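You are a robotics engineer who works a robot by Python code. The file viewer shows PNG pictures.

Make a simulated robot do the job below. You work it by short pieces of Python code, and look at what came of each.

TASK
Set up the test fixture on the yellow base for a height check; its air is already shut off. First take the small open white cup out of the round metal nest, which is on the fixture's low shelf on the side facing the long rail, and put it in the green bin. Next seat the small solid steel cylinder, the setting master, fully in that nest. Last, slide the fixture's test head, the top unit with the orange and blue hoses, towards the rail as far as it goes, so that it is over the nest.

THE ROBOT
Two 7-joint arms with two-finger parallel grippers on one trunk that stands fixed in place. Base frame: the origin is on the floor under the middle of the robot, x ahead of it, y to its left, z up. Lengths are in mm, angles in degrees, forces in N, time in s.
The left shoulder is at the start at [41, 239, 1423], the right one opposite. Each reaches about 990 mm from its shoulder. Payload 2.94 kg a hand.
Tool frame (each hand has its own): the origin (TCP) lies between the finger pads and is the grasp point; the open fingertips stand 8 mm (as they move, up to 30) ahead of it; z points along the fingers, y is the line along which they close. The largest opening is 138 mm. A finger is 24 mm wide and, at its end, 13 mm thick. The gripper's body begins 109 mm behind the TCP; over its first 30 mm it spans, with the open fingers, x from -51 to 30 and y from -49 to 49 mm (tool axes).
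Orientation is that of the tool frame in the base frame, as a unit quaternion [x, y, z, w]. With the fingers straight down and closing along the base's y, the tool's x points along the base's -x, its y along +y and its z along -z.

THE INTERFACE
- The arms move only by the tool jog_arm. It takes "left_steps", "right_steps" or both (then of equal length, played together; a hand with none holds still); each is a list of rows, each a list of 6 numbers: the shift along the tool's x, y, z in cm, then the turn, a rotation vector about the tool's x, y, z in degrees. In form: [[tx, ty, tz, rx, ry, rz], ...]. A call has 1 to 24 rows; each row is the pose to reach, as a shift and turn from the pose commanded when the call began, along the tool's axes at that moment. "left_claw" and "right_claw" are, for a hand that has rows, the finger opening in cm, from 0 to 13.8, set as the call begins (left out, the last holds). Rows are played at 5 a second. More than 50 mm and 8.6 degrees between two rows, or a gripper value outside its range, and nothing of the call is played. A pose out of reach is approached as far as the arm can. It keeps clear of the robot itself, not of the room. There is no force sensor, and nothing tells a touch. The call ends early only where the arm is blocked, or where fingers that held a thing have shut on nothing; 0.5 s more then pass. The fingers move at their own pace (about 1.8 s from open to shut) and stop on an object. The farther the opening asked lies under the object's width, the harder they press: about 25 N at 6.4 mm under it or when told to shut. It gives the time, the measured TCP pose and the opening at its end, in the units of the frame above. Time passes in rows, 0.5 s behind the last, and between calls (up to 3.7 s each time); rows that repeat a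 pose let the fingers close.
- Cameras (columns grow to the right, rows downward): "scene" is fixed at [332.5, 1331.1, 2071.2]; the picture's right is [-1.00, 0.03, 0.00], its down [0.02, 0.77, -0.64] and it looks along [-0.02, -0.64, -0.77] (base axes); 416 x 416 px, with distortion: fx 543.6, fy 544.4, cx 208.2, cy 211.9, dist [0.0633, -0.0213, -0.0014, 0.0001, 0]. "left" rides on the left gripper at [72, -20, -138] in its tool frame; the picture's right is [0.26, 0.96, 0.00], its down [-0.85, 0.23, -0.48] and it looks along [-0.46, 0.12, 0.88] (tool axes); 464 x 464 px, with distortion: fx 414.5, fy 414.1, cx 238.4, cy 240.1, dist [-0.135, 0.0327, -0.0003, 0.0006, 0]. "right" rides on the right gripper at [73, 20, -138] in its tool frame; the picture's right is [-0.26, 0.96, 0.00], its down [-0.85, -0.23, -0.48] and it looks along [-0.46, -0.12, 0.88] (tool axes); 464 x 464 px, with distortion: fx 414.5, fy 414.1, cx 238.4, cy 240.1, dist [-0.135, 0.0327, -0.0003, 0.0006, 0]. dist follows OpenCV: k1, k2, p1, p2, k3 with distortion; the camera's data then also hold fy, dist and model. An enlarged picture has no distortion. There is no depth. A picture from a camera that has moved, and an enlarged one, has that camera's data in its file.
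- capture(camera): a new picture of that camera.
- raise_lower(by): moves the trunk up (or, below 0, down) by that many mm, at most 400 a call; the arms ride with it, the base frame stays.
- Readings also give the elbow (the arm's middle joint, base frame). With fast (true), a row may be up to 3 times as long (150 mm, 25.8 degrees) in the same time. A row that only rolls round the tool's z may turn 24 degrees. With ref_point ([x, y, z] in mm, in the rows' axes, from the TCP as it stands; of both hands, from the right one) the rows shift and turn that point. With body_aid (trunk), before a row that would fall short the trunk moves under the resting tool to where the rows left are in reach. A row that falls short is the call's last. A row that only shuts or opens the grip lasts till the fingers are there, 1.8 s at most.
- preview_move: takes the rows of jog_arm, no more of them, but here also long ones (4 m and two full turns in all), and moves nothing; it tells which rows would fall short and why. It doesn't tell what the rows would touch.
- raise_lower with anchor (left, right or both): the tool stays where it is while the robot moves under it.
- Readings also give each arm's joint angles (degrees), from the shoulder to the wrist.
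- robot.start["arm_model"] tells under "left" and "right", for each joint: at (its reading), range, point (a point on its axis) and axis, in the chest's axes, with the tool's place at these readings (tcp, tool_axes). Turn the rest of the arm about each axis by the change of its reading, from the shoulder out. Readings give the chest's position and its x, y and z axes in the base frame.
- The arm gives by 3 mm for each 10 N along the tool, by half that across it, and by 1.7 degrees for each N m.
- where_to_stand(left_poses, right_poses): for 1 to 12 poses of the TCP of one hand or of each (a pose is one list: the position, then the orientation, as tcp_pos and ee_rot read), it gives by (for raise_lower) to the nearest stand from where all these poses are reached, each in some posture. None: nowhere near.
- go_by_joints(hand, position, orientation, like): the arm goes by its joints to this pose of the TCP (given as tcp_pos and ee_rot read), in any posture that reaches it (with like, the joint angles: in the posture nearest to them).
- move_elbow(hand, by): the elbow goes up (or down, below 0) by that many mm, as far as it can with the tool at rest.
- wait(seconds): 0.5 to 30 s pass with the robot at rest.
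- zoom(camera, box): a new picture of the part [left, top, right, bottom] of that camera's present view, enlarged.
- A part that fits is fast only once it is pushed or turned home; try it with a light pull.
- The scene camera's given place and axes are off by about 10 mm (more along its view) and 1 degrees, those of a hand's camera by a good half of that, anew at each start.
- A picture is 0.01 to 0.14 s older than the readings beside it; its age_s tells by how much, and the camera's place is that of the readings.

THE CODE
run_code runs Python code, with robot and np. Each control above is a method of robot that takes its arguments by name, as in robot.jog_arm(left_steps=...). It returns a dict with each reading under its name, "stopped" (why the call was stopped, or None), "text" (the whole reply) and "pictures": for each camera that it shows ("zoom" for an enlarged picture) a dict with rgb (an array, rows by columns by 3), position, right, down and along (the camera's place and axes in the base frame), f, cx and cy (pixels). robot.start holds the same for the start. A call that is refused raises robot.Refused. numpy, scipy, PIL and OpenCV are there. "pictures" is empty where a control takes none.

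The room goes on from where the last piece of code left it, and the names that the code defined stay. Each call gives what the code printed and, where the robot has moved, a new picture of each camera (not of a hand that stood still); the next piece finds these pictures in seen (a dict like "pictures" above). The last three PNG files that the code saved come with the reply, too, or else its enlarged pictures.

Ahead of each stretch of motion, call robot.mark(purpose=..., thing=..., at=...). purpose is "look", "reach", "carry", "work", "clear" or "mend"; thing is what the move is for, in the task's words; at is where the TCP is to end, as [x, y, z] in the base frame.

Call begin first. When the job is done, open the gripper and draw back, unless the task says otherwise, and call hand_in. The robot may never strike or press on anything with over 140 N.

Request:
begin()

```text
The code runs in /workdir/runs/start0.
time: 0.0
left_tcp_pos: [50.1, 563.8, 1430.9]
left_ee_rot: [-0.001, 1.0, 0.0, 0.0]
left_gripper_width: 138.1
left_joint angles: [125.8, 37.1, 61.3, 127.4, 39.8, 89.0, 28.5]
left_elbow: [313.6, 322.7, 1668.1]
right_tcp_pos: [511.0, 0.6, 1372.2]
right_ee_rot: [-0.001, 1.0, 0.0, -0.001]
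right_gripper_width: 138.1
right_joint angles: [103.6, 37.9, -66.9, 76.5, -74.6, 104.4, -116.5]
right_elbow: [393.1, -314.9, 1536.9]
trunk travel left (down, up): [-561.0, 173.0]
chest position: [4.9, 0.5, 1389.8]
chest axes: [[1.0, 0.0002, -0.0084], [-0.0002, 1.0, -0.0002], [0.0084, 0.0002, 1.0]]
at 0 s; pictures: scene, right, left
```

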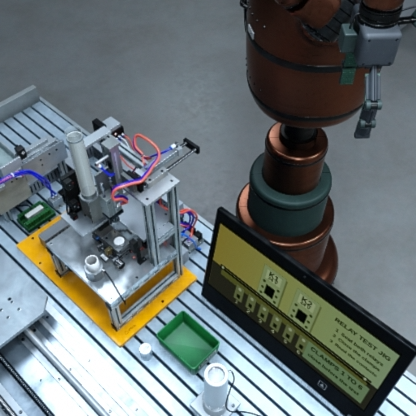

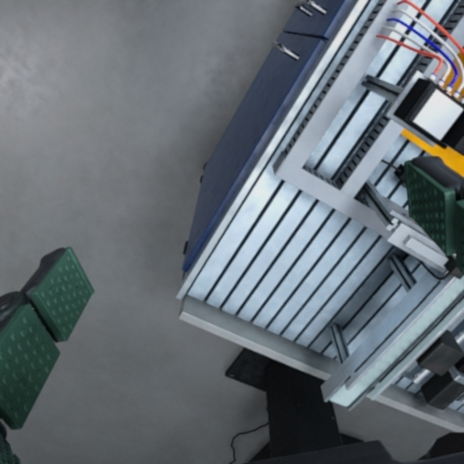

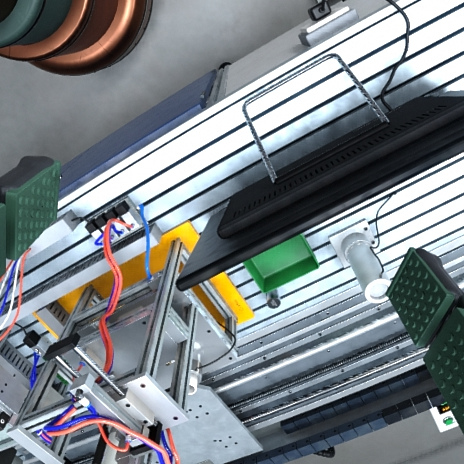

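```python
import numpy as np, cv2
from PIL import Image
print(robot.start.keys())
for k,v in robot.start['pictures'].items():
    print(k,{a:b for a,b in v.items() if a!='rgb'})
print(robot.start['arm_model'])
z1=robot.zoom(camera='scene',box=[0,100,230,330])
z2=robot.zoom(camera='scene',box=[60,210,150,300])
z3=robot.zoom(camera='scene',box=[120,290,230,400])
print({a:b for a,b in z1['pictures']['zoom'].items() if a!='rgb'}, z1['pictures']['zoom']['rgb'].shape)
```

```text
dict_keys(['stopped', 'text', 'time', 'left_tcp_pos', 'left_ee_rot', 'left_gripper_width', 'left_joint angles', 'left_elbow', 'right_tcp_pos', 'right_ee_rot', 'right_gripper_width', 'right_joint angles', 'right_elbow', 'trunk travel left (down, up)', 'chest position', 'chest axes', 'pictures', 'arm_model'])
scene {'position': array([ 332.5, 1331.1, 2071.2]), 'right': array([-0.9996,  0.0282,  0.    ]), 'down': array([ 0.0217,  0.7691, -0.6388]), 'along': array([-0.018 , -0.6385, -0.7694]), 'f': 543.6, 'cx': 208.2, 'cy': 211.9, 'fy': 544.4, 'dist': array([ 0.0633, -0.0213, -0.0014,  0.0001,  0.    ]), 'model': 'radial', 'age_s': 0.046}
right {'position': array([ 436.2,   19.3, 1511.1]), 'right': array([ 2.607e-01,  9.654e-01, -3.000e-04]), 'down': array([ 0.8493, -0.2292,  0.4756]), 'along': array([ 0.4591, -0.1243, -0.8797]), 'f': 414.5, 'cx': 238.4, 'cy': 240.1, 'fy': 414.1, 'dist': array([-0.135 ,  0.0327, -0.0003,  0.0006,  0.    ]), 'model': 'radial', 'age_s': 0.024}
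left {'position': array([ -22.4,  542.8, 1569.2]), 'right': array([-0.2616,  0.9651, -0.002 ]), 'down': array([0.8486, 0.231 , 0.4759]), 'along': array([ 0.4597,  0.1227, -0.8795]), 'f': 414.5, 'cx': 238.4, 'cy': 240.1, 'fy': 414.1, 'dist': array([-0.135 ,  0.0327, -0.0003,  0.0006,  0.    ]), 'model': 'radial', 'age_s': 0.032}
{'left': {'at': [125.81, 37.07, 61.31, 127.43, 39.85, 89.03, 28.47], 'range': [[-66.0, 170.0], [-23.0, 147.0], [-147.0, 147.0], [2.0, 144.0], [-164.0, 164.0], [-115.0, 115.0], [-172.0, 172.0]], 'point': [[19.7, 174.6, 0.2], [37.4, 238.3, 33.3], [123.0, 256.5, 103.6], [306.3, 322.0, 282.0], [218.2, 392.8, 303.8], [42.9, 562.4, 298.4], [43.4, 562.4, 243.4]], 'axis': [[0.0001, -0.9553, -0.2957], [-0.5853, -0.2398, 0.7746], [-0.7625, -0.1621, -0.6263], [-0.381, -0.6699, 0.6372], [0.8787, -0.4768, 0.0241], [-0.4768, -0.879, -0.0043], [-0.0084, -0.0004, 1.0]], 'slides': [False, False, False, False, False, False, False], 'tcp': [45.1, 562.5, 41.4], 'tool_axes': [[-1.0, 0.0001, -0.0084], [0.0001, 1.0, 0.0004], [0.0084, 0.0004, -1.0]]}, 'right': {'at': [103.58, 37.94, -66.86, 76.54, -74.61, 104.37, -116.51], 'range': [[-66.0, 170.0], [-23.0, 147.0], [-147.0, 147.0], [2.0, 144.0], [-164.0, 164.0], [-115.0, 115.0], [-172.0, 172.0]], 'point': [[19.7, -175.3, 0.1], [40.9, -241.2, 25.9], [143.0, -272.0, 61.2], [388.3, -313.4, 149.5], [462.2, -233.0, 185.8], [504.6, -0.1, 244.6], [505.0, 0.0, 189.6]], 'axis': [[-0.0001, -0.9554, 0.2953], [0.2351, -0.287, -0.9286], [0.9089, -0.2737, 0.3147], [-0.3515, -0.0967, 0.9312], [0.4298, 0.8669, 0.2523], [-0.8951, 0.4457, -0.0065], [0.0077, 0.0009, -1.0]], 'slides': [False, False, False, False, False, False, False], 'tcp': [506.6, 0.2, -12.4], 'tool_axes': [[-1.0, -0.0007, -0.0077], [-0.0007, 1.0, 0.0009], [0.0077, 0.0009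, -1.0]]}}
{'position': array([ 332.5, 1331.1, 2071.2]), 'right': array([-0.9996,  0.0282,  0.    ]), 'down': array([ 0.0217,  0.7691, -0.6388]), 'along': array([-0.018 , -0.6385, -0.7694]), 'f': 987.4, 'cx': 375.7, 'cy': 202.1, 'age_s': 0.046} (416, 416, 3)
at 0 s; pictures: 002_zoom.png, 003_zoom.png, 004_zoom.png
```

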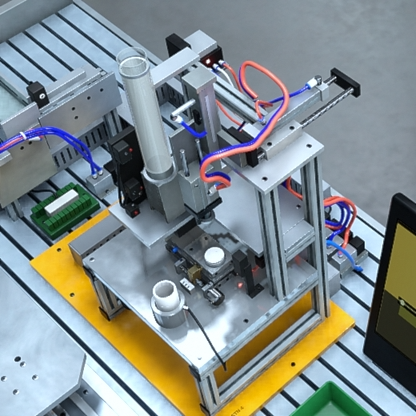

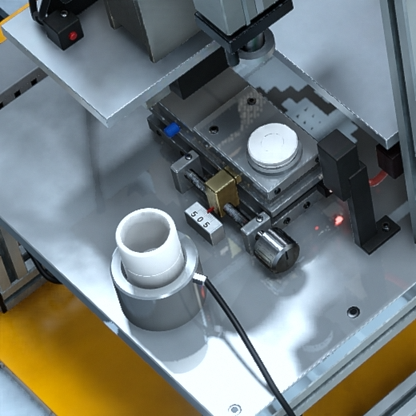

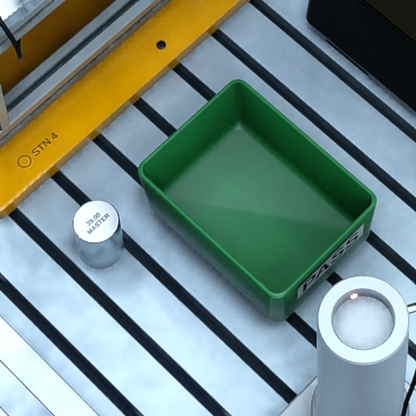

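```python
P={}
def zs(cam,box,name,scale=2):
    z=robot.zoom(camera=cam,box=box)['pictures']['zoom']
    P[name]=z
    im=cv2.resize(z['rgb'],None,fx=scale,fy=scale,interpolation=cv2.INTER_CUBIC)
    Image.fromarray(im).save(name+'.png')
    return z
zs('left',[100,220,300,420],'l1')
zs('left',[0,270,194,464],'l2')
zs('scene',[50,105,210,265],'s1')
```

```text
at 0 s; pictures: l1.png, l2.png, s1.png
```

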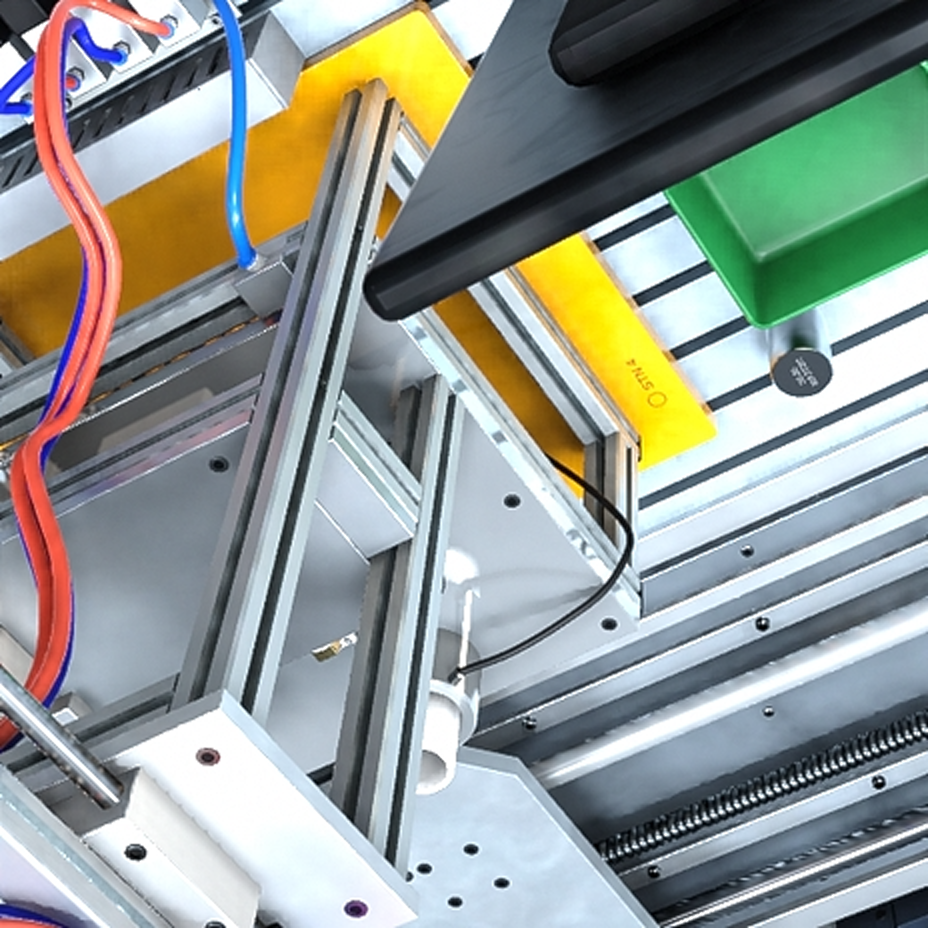

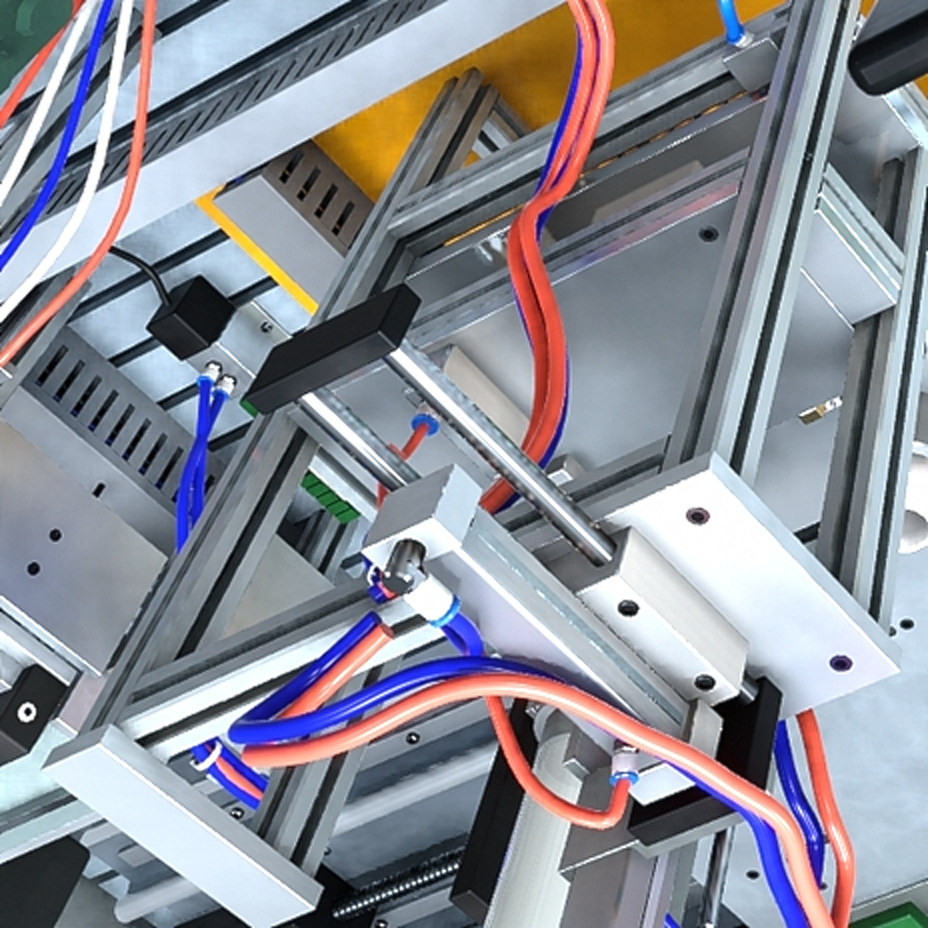

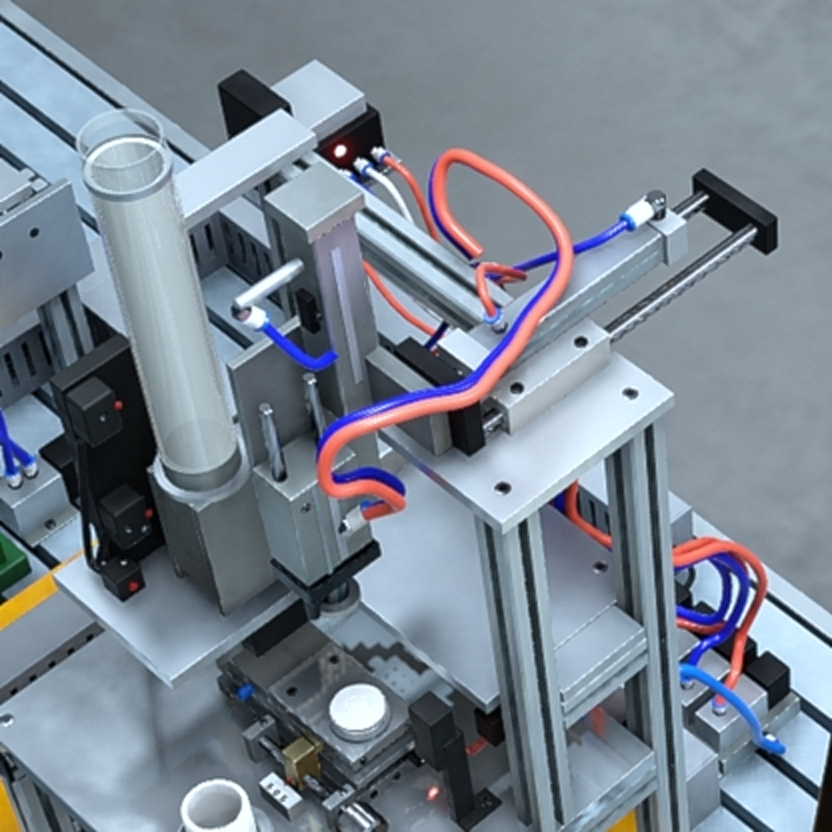

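```python
P['z1']=z1['pictures']['zoom'];P['z2']=z2['pictures']['zoom'];P['z3']=z3['pictures']['zoom']
for k,v in robot.start['pictures'].items(): P[k+'0']=v
def ray(p,uv,s=1):
    if isinstance(p,str): p=P[p]
    u=(uv[0]+0.5)/s-0.5; v=(uv[1]+0.5)/s-0.5
    fx=p['f'];fy=p.get('fy',fx)
    if p.get('dist') is not None:
        K=np.array([[fx,0,p['cx']],[0,fy,p['cy']],[0,0,1]])
        x,y=cv2.undistortPoints(np.array([[[u,v]]],float),K,np.array(p['dist'],float))[0,0]
    else: x=(u-p['cx'])/fx;y=(v-p['cy'])/fy
    d=np.array(p['along'])+x*np.array(p['right'])+y*np.array(p['down'])
    return np.array(p['position'],float),d/np.linalg.norm(d)
def tri(*rs):
    A=np.zeros((3,3));b=np.zeros(3)
    for o,d in rs:
        M=np.eye(3)-np.outer(d,d);A+=M;b+=M@o
    X=np.linalg.solve(A,b)
    return X.round(1),[round(float(np.linalg.norm(np.cross(X-o,d))),1) for o,d in rs]
def onz(r,z):
    o,d=r;return (o+d*(z-o[2])/d[2]).round(1)
def proj(p,X,s=1):
    if isinstance(p,str): p=P[p]
    X=np.atleast_2d(np.array(X,float))-p['position']
    R=np.array([p['right'],p['down'],p['along']])
    c=X@R.T
    fx=p['f'];fy=p.get('fy',fx)
    K=np.array([[fx,0,p['cx']],[0,fy,p['cy']],[0,0,1]])
    dist=np.array(p['dist'],float) if p.get('dist') is not None else np.zeros(5)
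    uv=cv2.projectPoints(c,np.zeros(3),np.zeros(3),K,dist)[0][:,0]
    return (uv+0.5)*s-0.5
print('master',tri(ray('l1',(802,372),2),ray('z3',(96,221))))
print('plate h1',tri(ray('s1',(630,393),2),ray('l2',(698,516),2)))
print('plate h2',tri(ray('s1',(502,487),2),ray('l2',(841,662),2)))
print('blk h1',tri(ray('s1',(581,342),2),ray('l2',(628,608),2)))
print('blk h2',tri(ray('s1',(517,387),2),ray('l2',(705,682),2)))
print('cup',tri(ray('z2',(148,232)),ray('l1',(420,765),2)))
print('shelf hole',tri(ray('z2',(353,312)),ray('l1',(512,501),2)))
print('shelf hole2',tri(ray('z2',(235,409)),ray('l1',(609,624),2)))
print('stn O',tri(ray('z3',(24,161)),ray('l1',(657,400),2)))
print('fitting',tri(ray('s1',(657,198),2),ray('l2',(398,577),2)))
print('bin corner',tri(ray('z3',(140,168)),ray('l1',(758,327),2)))
zs('scene',[0,250,166,416],'s2')
zs('scene',[166,180,416,416],'s3')
zs('left',[220,180,420,380],'l3')
```

```text
master (array([465.5, 750.2, 872.7]), [0.9, 0.9])
plate h1 (array([ 389.4,  532. , 1216.4]), [0.5, 0.5])
plate h2 (array([ 439.6,  581.9, 1216.1]), [0.2, 0.2])
blk h1 (array([ 408.7,  519.5, 1234.4]), [0.7, 0.7])
blk h2 (array([ 433.7,  544.5, 1234.6]), [0.4, 0.4])
cup (array([ 578.8,  610.3, 1039.1]), [0.6, 0.6])
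shelf hole (array([482.7, 622.7, 981.8]), [1.0, 1.0])
shelf hole2 (array([538. , 678.2, 982. ]), [0.9, 0.9])
stn O (array([517.2, 694.5, 848.1]), [1.2, 1.2])
fitting (array([ 376.8,  464.7, 1262.3]), [0.6, 0.6])
bin corner (array([438.3, 720.2, 884.1]), [1.2, 1.2])
at 0 s; pictures: s2.png, s3.png, l3.png
```

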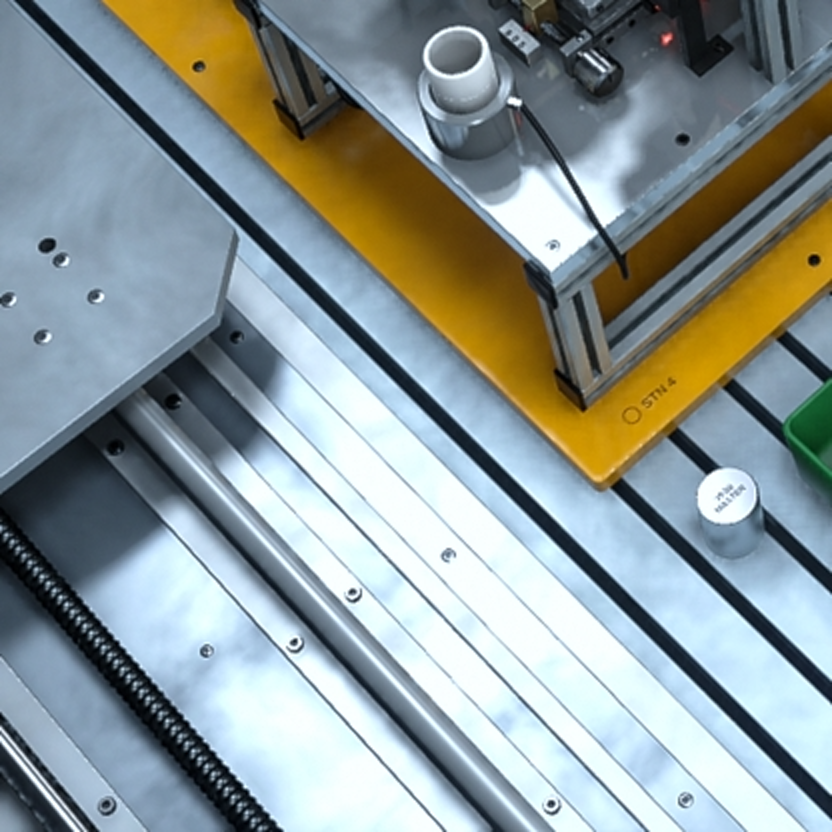

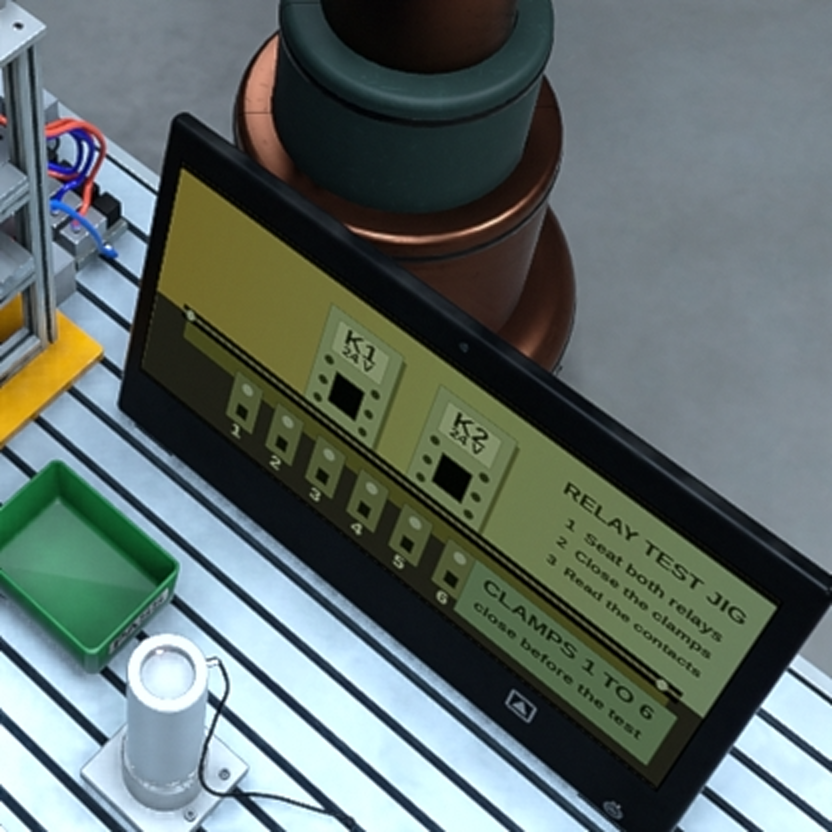

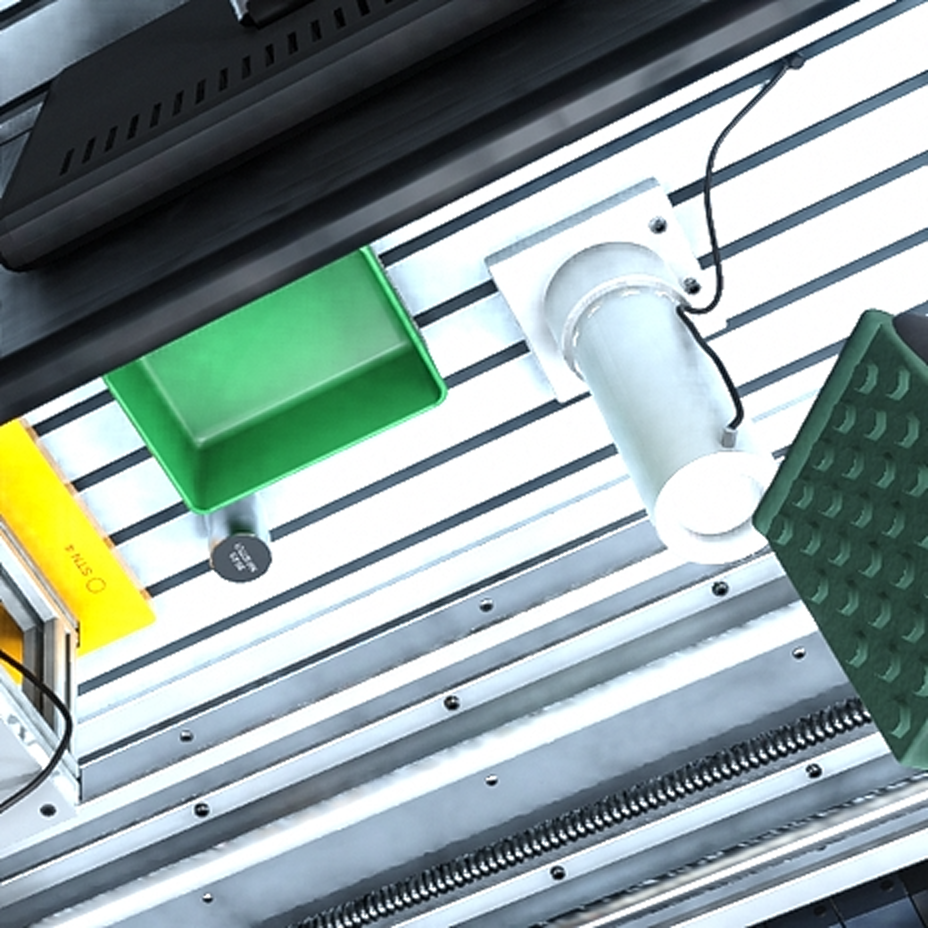

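```python
U=np.array([1,1,0])/2**.5; V=np.array([-1,1,0])/2**.5; Z=np.array([0,0,1.])
def uvz(X): X=np.array(X,float); return np.array([X@U,X@V,X[2]]).round(1)
def xyz(u,v,z): return u*U+v*V+z*Z
def T(n,*rs):
    X,e=tri(*rs); print(n,X,'uvz',uvz(X),e); return X
T('master',ray('l1',(802,372),2),ray('z3',(96,221)))
T('cup',ray('z2',(148,232)),ray('l1',(420,765),2))
T('col top',ray('s3',(167,671),2),ray('l3',(722,505),2))
T('col base screw',ray('s3',(225,773),2),ray('l3',(658,225),2))
T('bin c2',ray('z3',(279,301)),ray('l3',(446,395),2))
T('mon corner',ray('s3',(180,117),2),ray('l1',(372,300),2))
T('plate corner a',ray('s1',(674,393),2),ray('l2',(713,470),2))
T('plate corner b',ray('s1',(503,522),2),ray('l2',(900,672),2))
T('endplate top corner',ray('s1',(777,217),2),ray('l2',(387,303),2))
T('fit2',ray('s1',(496,318),2),ray('l2',(624,778),2))
T('far plate corner',ray('s1',(281,109),2),ray('l2',(47,765),2))
T('carriage hole',ray('s2',(96,296),2),ray('l1',(471,850),2))
for n,uv in dict(a=(140,168),b=(237,80),c=(377,197),d=(279,301)).items(): X=onz(ray('z3',uv),884); print(n,X,uvz(X))
X=onz(ray('s3',(830,590),2),1180);print(X,uvz(X))
zs('scene',[85,125,165,240],'s4')
zs('scene',[130,125,210,205],'s5')
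zs('left',[60,380,200,464],'l4')
```

```text
master [465.5 750.2 872.7] uvz [859.6 201.3 872.7] [0.9, 0.9]
cup [ 578.8  610.3 1039.1] uvz [ 840.8   22.3 1039.1] [0.6, 0.6]
col top [ 303.9  875.3 1004.8] uvz [ 833.8  404.  1004.8] [0.4, 0.4]
col base screw [264.2 879.7 846. ] uvz [808.9 435.2 846. ] [0.8, 0.8]
bin c2 [352.  808.6 879.4] uvz [820.7 322.9 879.4] [1.6, 1.6]
mon corner [ 285.5  546.7 1140.2] uvz [ 588.5  184.7 1140.2] [1.0, 1.0]
plate corner a [ 371.1  533.  1216.4] uvz [ 639.3  114.5 1216.4] [0.1, 0.1]
plate corner b [ 438.7  599.9 1216.2] uvz [ 734.4  114.  1216.2] [0.7, 0.7]
endplate top corner [ 325.9  443.3 1226.6] uvz [ 543.9   83.  1226.6] [2.1, 2.1]
fit2 [ 441.  530. 1261.] uvz [ 686.6   62.9 1261. ] [1.5, 1.5]
far plate corner [ 548.6  355.1 1218. ] uvz [ 639.  -136.8 1218. ] [0.1, 0.1]
carriage hole [764.  663.3 922.4] uvz [1009.3  -71.2  922.4] [1.3, 1.3]
a [437.4 721.  884. ] [819.1 200.5 884. ]
b [376.3 660.  884. ] [732.8 200.6 884. ]
c [288.7 745.1 884. ] [731.  322.7 884. ]
d [350.7 811.6 884. ] [821.9 325.9 884. ]
[ -40.9  915.5 1180. ] [ 618.4  676.3 1180. ]
at 0 s; pictures: s4.png, s5.png, l4.png
```

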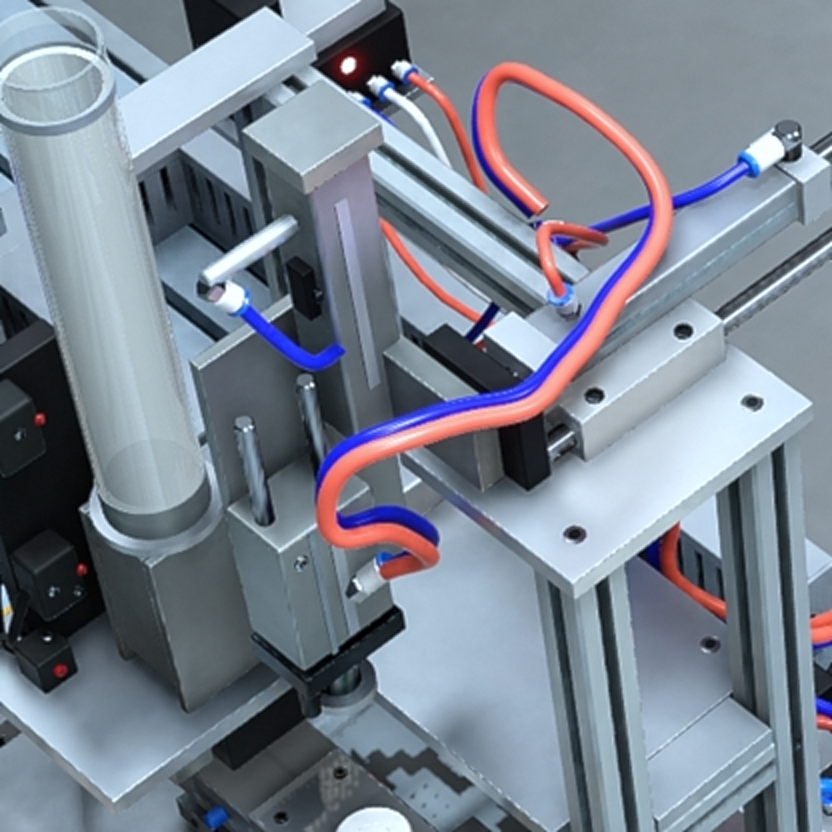

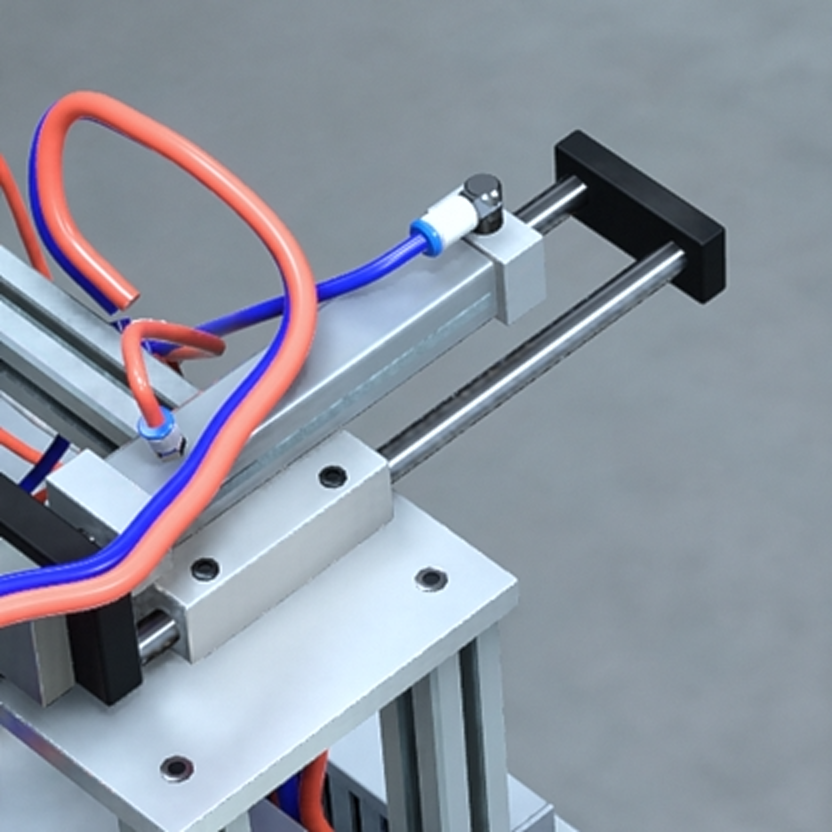

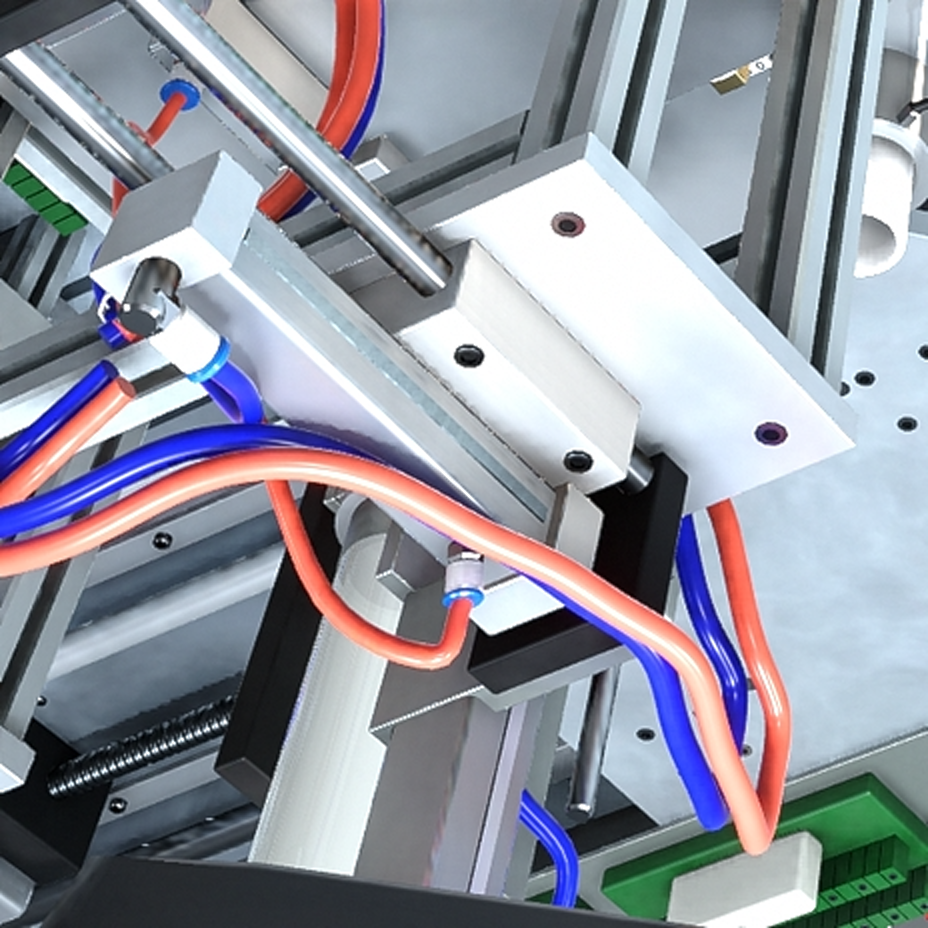

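```python
T('rod a',ray('s4',(307,380),2),ray('l4',(580,809),2))
T('rod b',ray('s4',(245,422),2),ray('l4',(580,809),2))
T('hose loop',ray('s4',(335,465),2),ray('l4',(757,845),2))
T('front plate corner',ray('s4',(422,336),2),ray('l4',(493,693),2))
T('front plate corner',ray('s4',(443,323),2),ray('l4',(469,667),2))
T('endplate A',ray('s5',(724,226),2),ray('l2',(388,348),2))
T('endplate A2',ray('s5',(724,226),2),ray('l2',(380,332),2))
T('endplate B',ray('s5',(579,129),2),ray('l2',(243,395),2))
T('endplate C',ray('s5',(724,288),2),ray('l2',(405,283),2))
T('cyl rear',ray('s5',(543,237),2),ray('l4',(190,233),2))
T('block rear',ray('s5',(390,461),2),ray('l4',(455,305),2))
T('block front',ray('s5',(187,605),2),ray('l4',(627,475),2))
zs('scene',[300,0,416,150],'g1')
zs('scene',[230,0,416,186],'g2')
zs('left',[30,310,120,400],'l5')
```

```text
rod a [ 511.4  560.7 1257.9] uvz [ 758.1   34.9 1257.9] [1.1, 1.1]
rod b [ 531.3  562.3 1244.9] uvz [ 773.3   21.9 1244.9] [0.4, 0.4]
hose loop [ 500.2  597.7 1264.7] uvz [ 776.3   68.9 1264.7] [0.3, 0.3]
front plate corner [ 481.6  538.9 1254.2] uvz [ 721.6   40.5 1254.2] [0.3, 0.3]
front plate corner [ 476.   533.  1253.2] uvz [ 713.5   40.3 1253.2] [0.3, 0.3]
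endplate A [ 327.2  449.8 1236.7] uvz [ 549.4   86.7 1236.7] [0.9, 0.9]
endplate A2 [ 327.   446.1 1232.7] uvz [ 546.7   84.2 1232.7] [0.5, 0.5]
endplate B [ 358.   413.9 1232.2] uvz [ 545.8   39.5 1232.2] [0.7, 0.7]
endplate C [ 327.2  445.9 1214.3] uvz [ 546.7   83.9 1214.3] [0.6, 0.6]
cyl rear [ 365.   469.6 1253.6] uvz [ 590.2   74.  1253.6] [1.1, 1.1]
block rear [ 396.9  515.  1233.6] uvz [ 644.8   83.5 1233.6] [0.4, 0.4]
block front [ 436.7  554.6 1233.9] uvz [ 701.    83.4 1233.9] [0.2, 0.2]
at 0 s; pictures: g1.png, g2.png, l5.png
```

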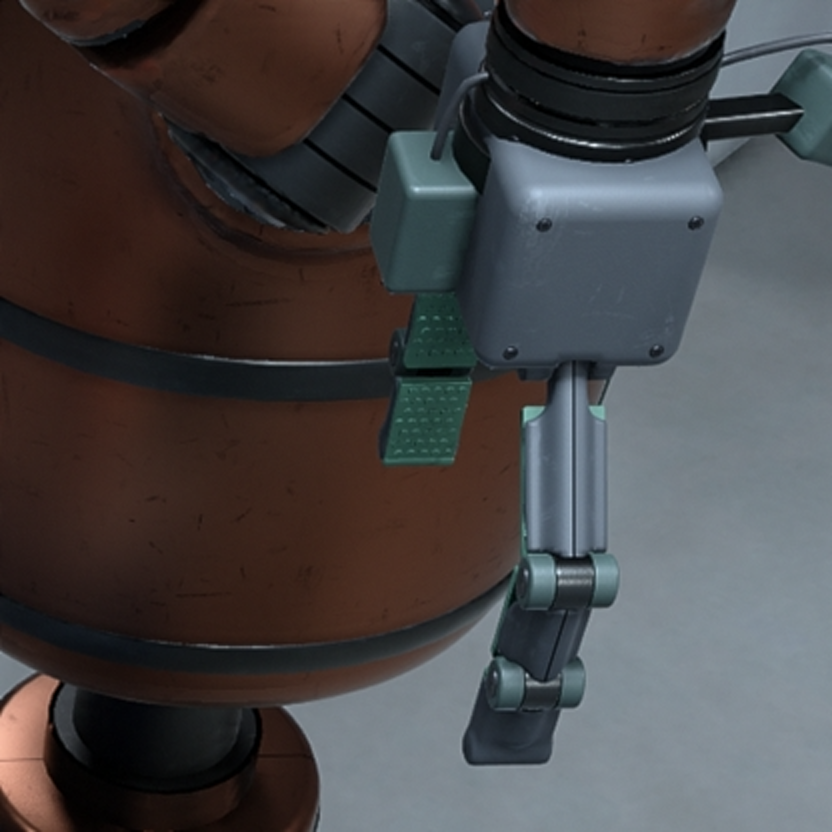

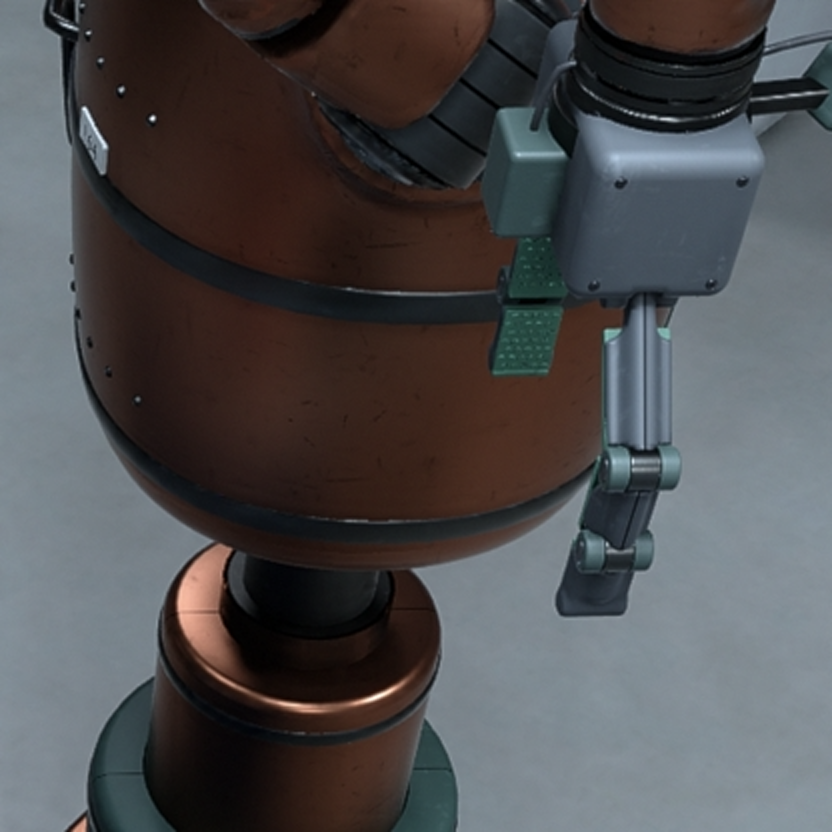

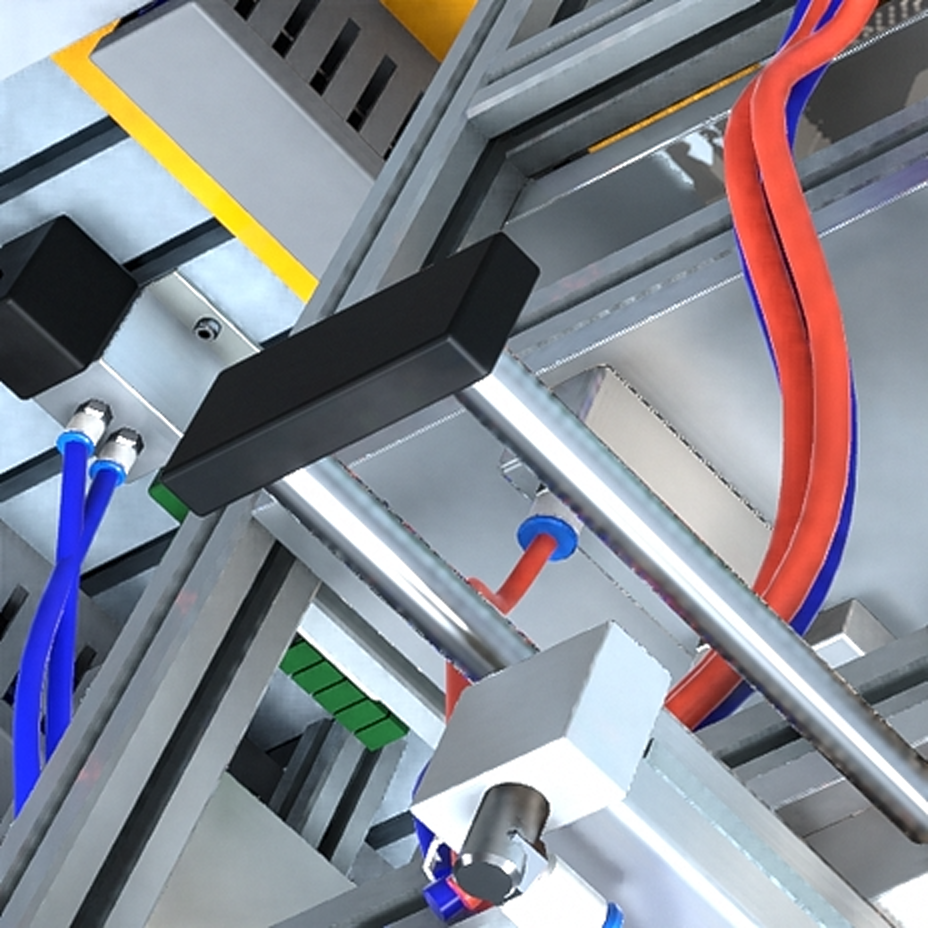

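```python
from scipy.spatial.transform import Rotation as Rot, Slerp
from scipy.optimize import least_squares
def onplane(r,n,c):
    o,d=r;return o+d*(c-o@n)/(d@n)
for n,uv in dict(cap1=(303,170),cap2=(382,123),fit=(205,282),body1=(280,550),blk=(308,690),probe=(345,690)).items():
    print(n,[uvz(onplane(ray('s4',uv,2),V,v)) for v in (22,33)])
T('blackbr',ray('s1',(120,333),2),ray('l4',(218,765),2))
T('tube collar',ray('s4',(155,492),2),ray('l4',(375,530),2))
for z in (1150,1170,1190): print('tube base',uvz(onz(ray('s4',(155,475),2),z)))
for z in (1300,1330,1360): print('tube top',uvz(onz(ray('s1',(121,140),2),z)))
for z in (835,850,870): print('mon bot',uvz(onz(ray('s3',(119,407),2),z)))
print('mon top far',uvz(onz(ray('s3',(830,590),2),1142)))
def circ(c,r,n=90):
    t=np.linspace(0,2*np.pi,n);return np.array(c)+r*np.c_[np.cos(t),np.sin(t),0*t]
def overlay(name,curves,out,s=2):
    im=cv2.resize(P[name]['rgb'],None,fx=s,fy=s,interpolation=cv2.INTER_CUBIC).copy()
    for c in curves:
        for p in proj(name,c,s):
            if np.all(np.abs(p)<5000): cv2.circle(im,(int(round(p[0])),int(round(p[1]))),1,(255,0,0),-1)
    Image.fromarray(im).save(out)
zs('scene',[72,246,114,288],'c1')
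zs('scene',[126,332,166,372],'m1')
```

```text
cap1 [array([ 738.4,   22. , 1318.7]), array([ 745.4,   33. , 1330.8])]
cap2 [array([ 710.2,   22. , 1317.1]), array([ 717.7,   33. , 1329.2])]
fit [array([ 776. ,   22. , 1302.8]), array([ 782.4,   33. , 1315.1])]
body1 [array([ 771.1,   22. , 1186.8]), array([ 777.6,   33. , 1201. ])]
blk [array([ 772.1,   22. , 1121.5]), array([ 778.6,   33. , 1136.8])]
probe [array([ 759.2,   22. , 1109.9]), array([ 765.9,   33. , 1125.3])]
blackbr [ 607.6  478.9 1203.4] uvz [ 768.3  -91.  1203.4] [0.4, 0.4]
tube collar [ 580.5  501.8 1153. ] uvz [ 765.3  -55.6 1153. ] [3.7, 3.7]
tube base [ 761.1  -59.  1150. ]
tube base [ 770.1  -42.4 1170. ]
tube base [ 779.2  -25.8 1190. ]
tube top [ 746.9  -88.  1300. ]
tube top [ 763.5  -57.1 1330. ]
tube top [ 780.3  -26.2 1360. ]
mon bot [647.3 181.6 835. ]
mon bot [653.6 187.9 850. ]
mon bot [662.3 196.4 870. ]
mon top far [ 594.6  675.1 1142. ]
at 0 s; pictures: c1.png, m1.png
```

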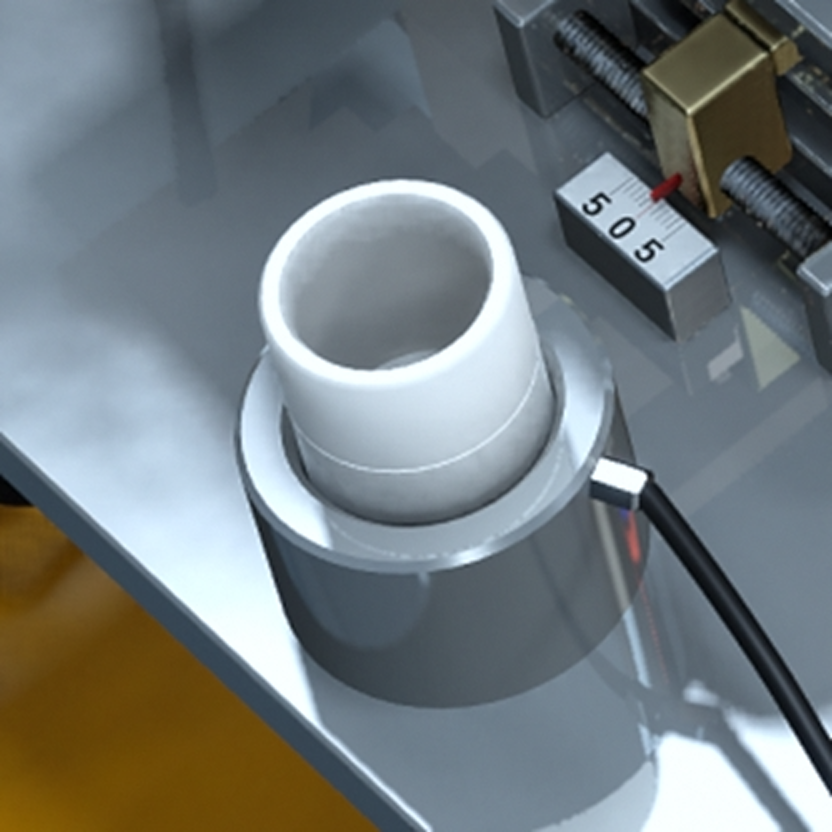

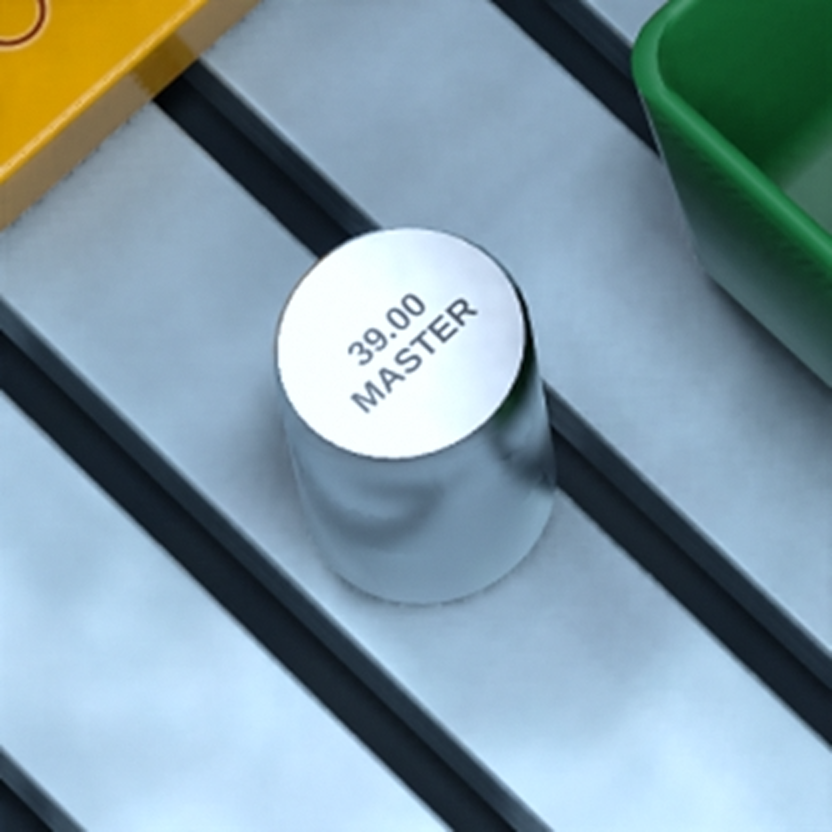

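```python
def fitc(name,pts,z,s=2):
    X=np.array([onplane(ray(name,p,s),Z,z) for p in pts])
    r=least_squares(lambda q:np.hypot(X[:,0]-q[0],X[:,1]-q[1])-q[2],[*X[:,:2].mean(0),15])
    return r.x.round(2),np.abs(r.fun).max().round(2)
print('cup top',fitc('c1',[(260,300),(400,180),(517,265),(370,388)],1039))
for z in (1010,1013,1016,1019): print('nest top',z,fitc('c1',[(238,430),(410,570),(614,390),(300,537),(530,531)],z),fitc('c1',[(283,430),(410,524),(563,400)],z))
print('nest bot',fitc('c1',[(295,635),(440,707),(570,665),(648,560)],982))
print('master top',fitc('m1',[(277,355),(410,227),(526,335),(392,460)],872.7))
for z in (830,834,838): print('master bot',z,fitc('m1',[(320,560),(420,604),(510,570),(555,490)],z))

AM=robot.start['arm_model']['left']
def fk(q,st):
    Rm=np.eye(3);t=np.zeros(3);pts=[]
    for i in range(7):
        p=np.array(AM['point'][i]);a=np.array(AM['axis'][i]);a=a/np.linalg.norm(a)
        pts.append(Rm@p+t)
        Ri=Rot.from_rotvec(a*np.radians(q[i]-AM['at'][i])).as_matrix()
        t=Rm@(p-Ri@p)+t;Rm=Rm@Ri
    C=np.array(st['chest axes']).T;c=np.array(st['chest position'])
    return C@(Rm@np.array(AM['tcp'])+t)+c, C@Rm@np.array(AM['tool_axes']).T, np.array(pts)@C.T+c
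def ori(az,tilt):
    # wrist leans toward azimuth az; camera on that side
    d=np.array([np.cos(np.radians(az)),np.sin(np.radians(az)),0]);t=np.radians(tilt)
    z=-d*np.sin(t)-Z*np.cos(t);x=d*np.cos(t)-Z*np.sin(t)
    return Rot.from_matrix(np.c_[x,np.cross(z,x),z])
st=robot.start
cmd=[np.array(st['left_tcp_pos'],float),Rot.from_quat(st['left_ee_rot'])]
from scipy.interpolate import PchipInterpolator
def path(wps,step=40,astep=7,ease=True,start=None):
    s0=start or cmd
    ps=np.array([s0[0]]+[w[0] for w in wps],float);Rs=Rot.concatenate([s0[1]]+[w[1] for w in wps])
    d=[max(np.linalg.norm(ps[i+1]-ps[i])/step,np.degrees((Rs[i].inv()*Rs[i+1]).magnitude())/astep,1e-3) for i in range(len(ps)-1)]
    s=np.r_[0,np.cumsum(d)]
    n=max(1,int(np.ceil(s[-1]+(1.5 if ease else 0))))
    w=np.ones(n)
    if ease and n>=3: w[0]=0.5;w[-1]=0.35;w[-2]=0.7
    tt=np.clip(np.cumsum(w)/w.sum()*s[-1],0,s[-1])
    return list(zip(PchipInterpolator(s,ps)(tt),Slerp(s,Rs)(tt)))
def rows(poses):
    return [[*(cmd[1].inv().apply(p-cmd[0])/10).tolist(),*np.degrees((cmd[1].inv()*R).as_rotvec()).tolist()] for p,R in poses]
def go(poses,claw=None,**kw):
    global st
    a=dict(left_steps=rows(poses),**kw)
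    if claw is not None: a['left_claw']=claw/10
    st=robot.jog_arm(**a)
    cmd[0],cmd[1]=np.array(poses[-1][0],float),poses[-1][1]
    print('stopped',st['stopped']);print(st['text'])
    print('uvz',uvz(st['left_tcp_pos']),'err',(st['left_tcp_pos']-cmd[0]).round(1),np.degrees((cmd[1].inv()*Rot.from_quat(st['left_ee_rot'])).as_rotvec()).round(2),'elbow uvz',uvz(st['left_elbow']))
    return st
RN=ori(115,25)
p1=path([(xyz(660,290,1370),ori(145,13)),(xyz(840,140,1220),RN)])
print(len(p1))
pp=p1+[(xyz(852,52,1115),RN),(xyz(845,32,1045),RN),(xyz(845,32,1090),RN),(xyz(850,200,1080),RN),(xyz(780,260,880),ori(135,25)),(xyz(850,201,880),ori(215,25))]
print(robot.preview_move(left_steps=rows(pp))['text'])
```

```text
cup top (array([579.48, 610.96,  14.64]), np.float64(0.08))
nest top 1010 (array([579.89, 609.25,  21.9 ]), np.float64(0.36)) (array([580.44, 608.61,  16.37]), np.float64(0.0))
nest top 1013 (array([579.19, 611.29,  21.84]), np.float64(0.36)) (array([579.74, 610.65,  16.33]), np.float64(0.0))
nest top 1016 (array([578.49, 613.33,  21.78]), np.float64(0.36)) (array([579.04, 612.69,  16.28]), np.float64(0.0))
nest top 1019 (array([577.79, 615.37,  21.72]), np.float64(0.36)) (array([578.34, 614.73,  16.23]), np.float64(0.0))
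nest bot (array([579.94, 609.99,  22.23]), np.float64(0.12))
master top (array([464.92, 751.12,  14.2 ]), np.float64(0.07))
master bot 830 (array([465.95, 748.07,  15.16]), np.float64(0.03))
master bot 834 (array([465.52, 749.95,  15.11]), np.float64(0.03))
master bot 838 (array([465.09, 751.83,  15.07]), np.float64(0.03))
15
every row is in reach
at 0 s; pictures: scene
```

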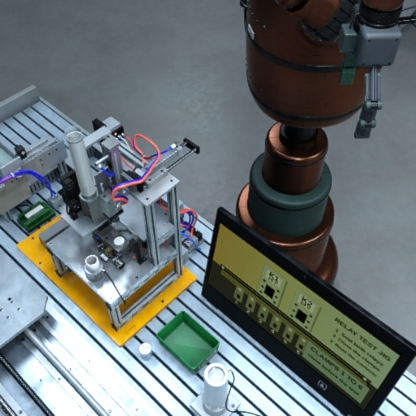

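```python
S={'0':robot.start}
robot.mark(purpose='reach',thing='small open white cup',at=[576,619,1045])
go(p1,claw=56)
S['a']=st
P['a0']=robot.capture(camera='left')['pictures']['left']
Image.fromarray(cv2.resize(P['a0']['rgb'],None,fx=2,fy=2,interpolation=cv2.INTER_CUBIC)).save('a0.png')
```

```text
stopped None
time: 3.7
left_tcp_pos: [495.3, 690.8, 1219.4]
left_ee_rot: [0.526, 0.823, -0.117, 0.181]
left_gripper_width: 55.7
left_joint angles: [102.5, 53.1, 129.1, 63.4, 68.9, 95.0, 28.0]
left_elbow: [332.1, 456.8, 1524.8]
right_tcp_pos: [511.1, 0.7, 1372.3]
right_ee_rot: [0.0, 1.0, 0.0, -0.001]
right_gripper_width: 138.1
right_joint angles: [103.6, 37.9, -66.9, 76.5, -74.6, 104.4, -116.6]
right_elbow: [393.1, -314.9, 1536.9]
left joints allow a turn about the tool's z of: [210.0, -140.0]
trunk travel left (down, up): [-561.0, 173.0]
chest position: [4.8, 0.7, 1389.8]
chest axes: [[1.0, 0.0, -0.0083], [0.0, 1.0, -0.0004], [0.0083, 0.0004, 1.0]]
uvz [ 838.7  138.2 1219.4] err [ 0.3 -2.2 -0.6] [0.19 0.11 0.12] elbow uvz [ 557.8   88.2 1524.8]
at 4 s; pictures: scene, left, a0.png
```

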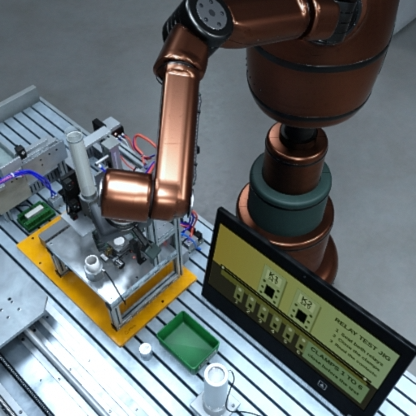

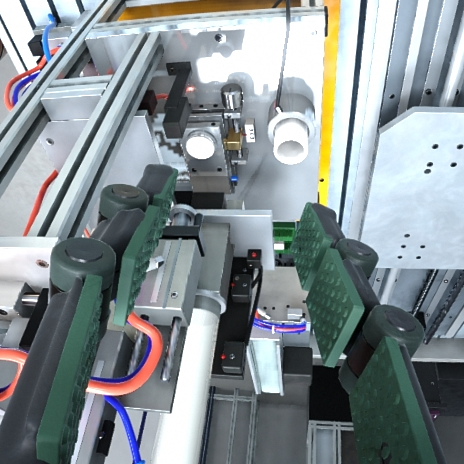

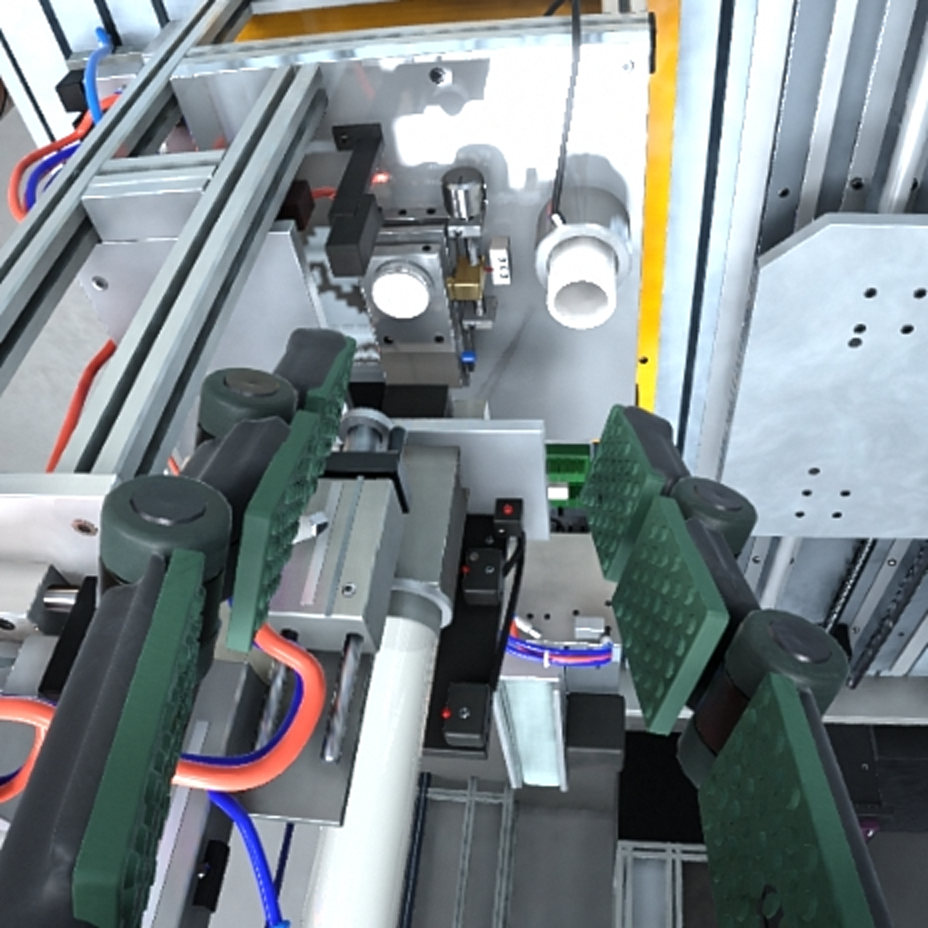

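```python
c=robot.capture(camera='left');print(c.keys(),c['text']);print({a:b for a,b in c['pictures']['left'].items() if a!='rgb'})
print({a:b for a,b in S['a']['pictures']['left'].items() if a!='rgb'} if 'left' in S['a']['pictures'] else None)
zs('left',[180,20,335,175],'a1')
zs('left',[0,190,274,464],'a2')
zs('left',[364,80,464,180],'a3')
```

```text
dict_keys(['stopped', 'text', 'taken', 'pictures']) taken
{'position': array([ 425.1,  793.7, 1314.3]), 'right': array([ 0.7768,  0.6196, -0.1124]), 'down': array([ 0.4492, -0.4202,  0.7884]), 'along': array([ 0.4413, -0.6629, -0.6047]), 'f': 414.5, 'cx': 238.4, 'cy': 240.1, 'fy': 414.1, 'dist': array([-0.135 ,  0.0327, -0.0003,  0.0006,  0.    ]), 'model': 'radial', 'age_s': 0.05}
None
at 4 s; pictures: a1.png, a2.png, a3.png
```

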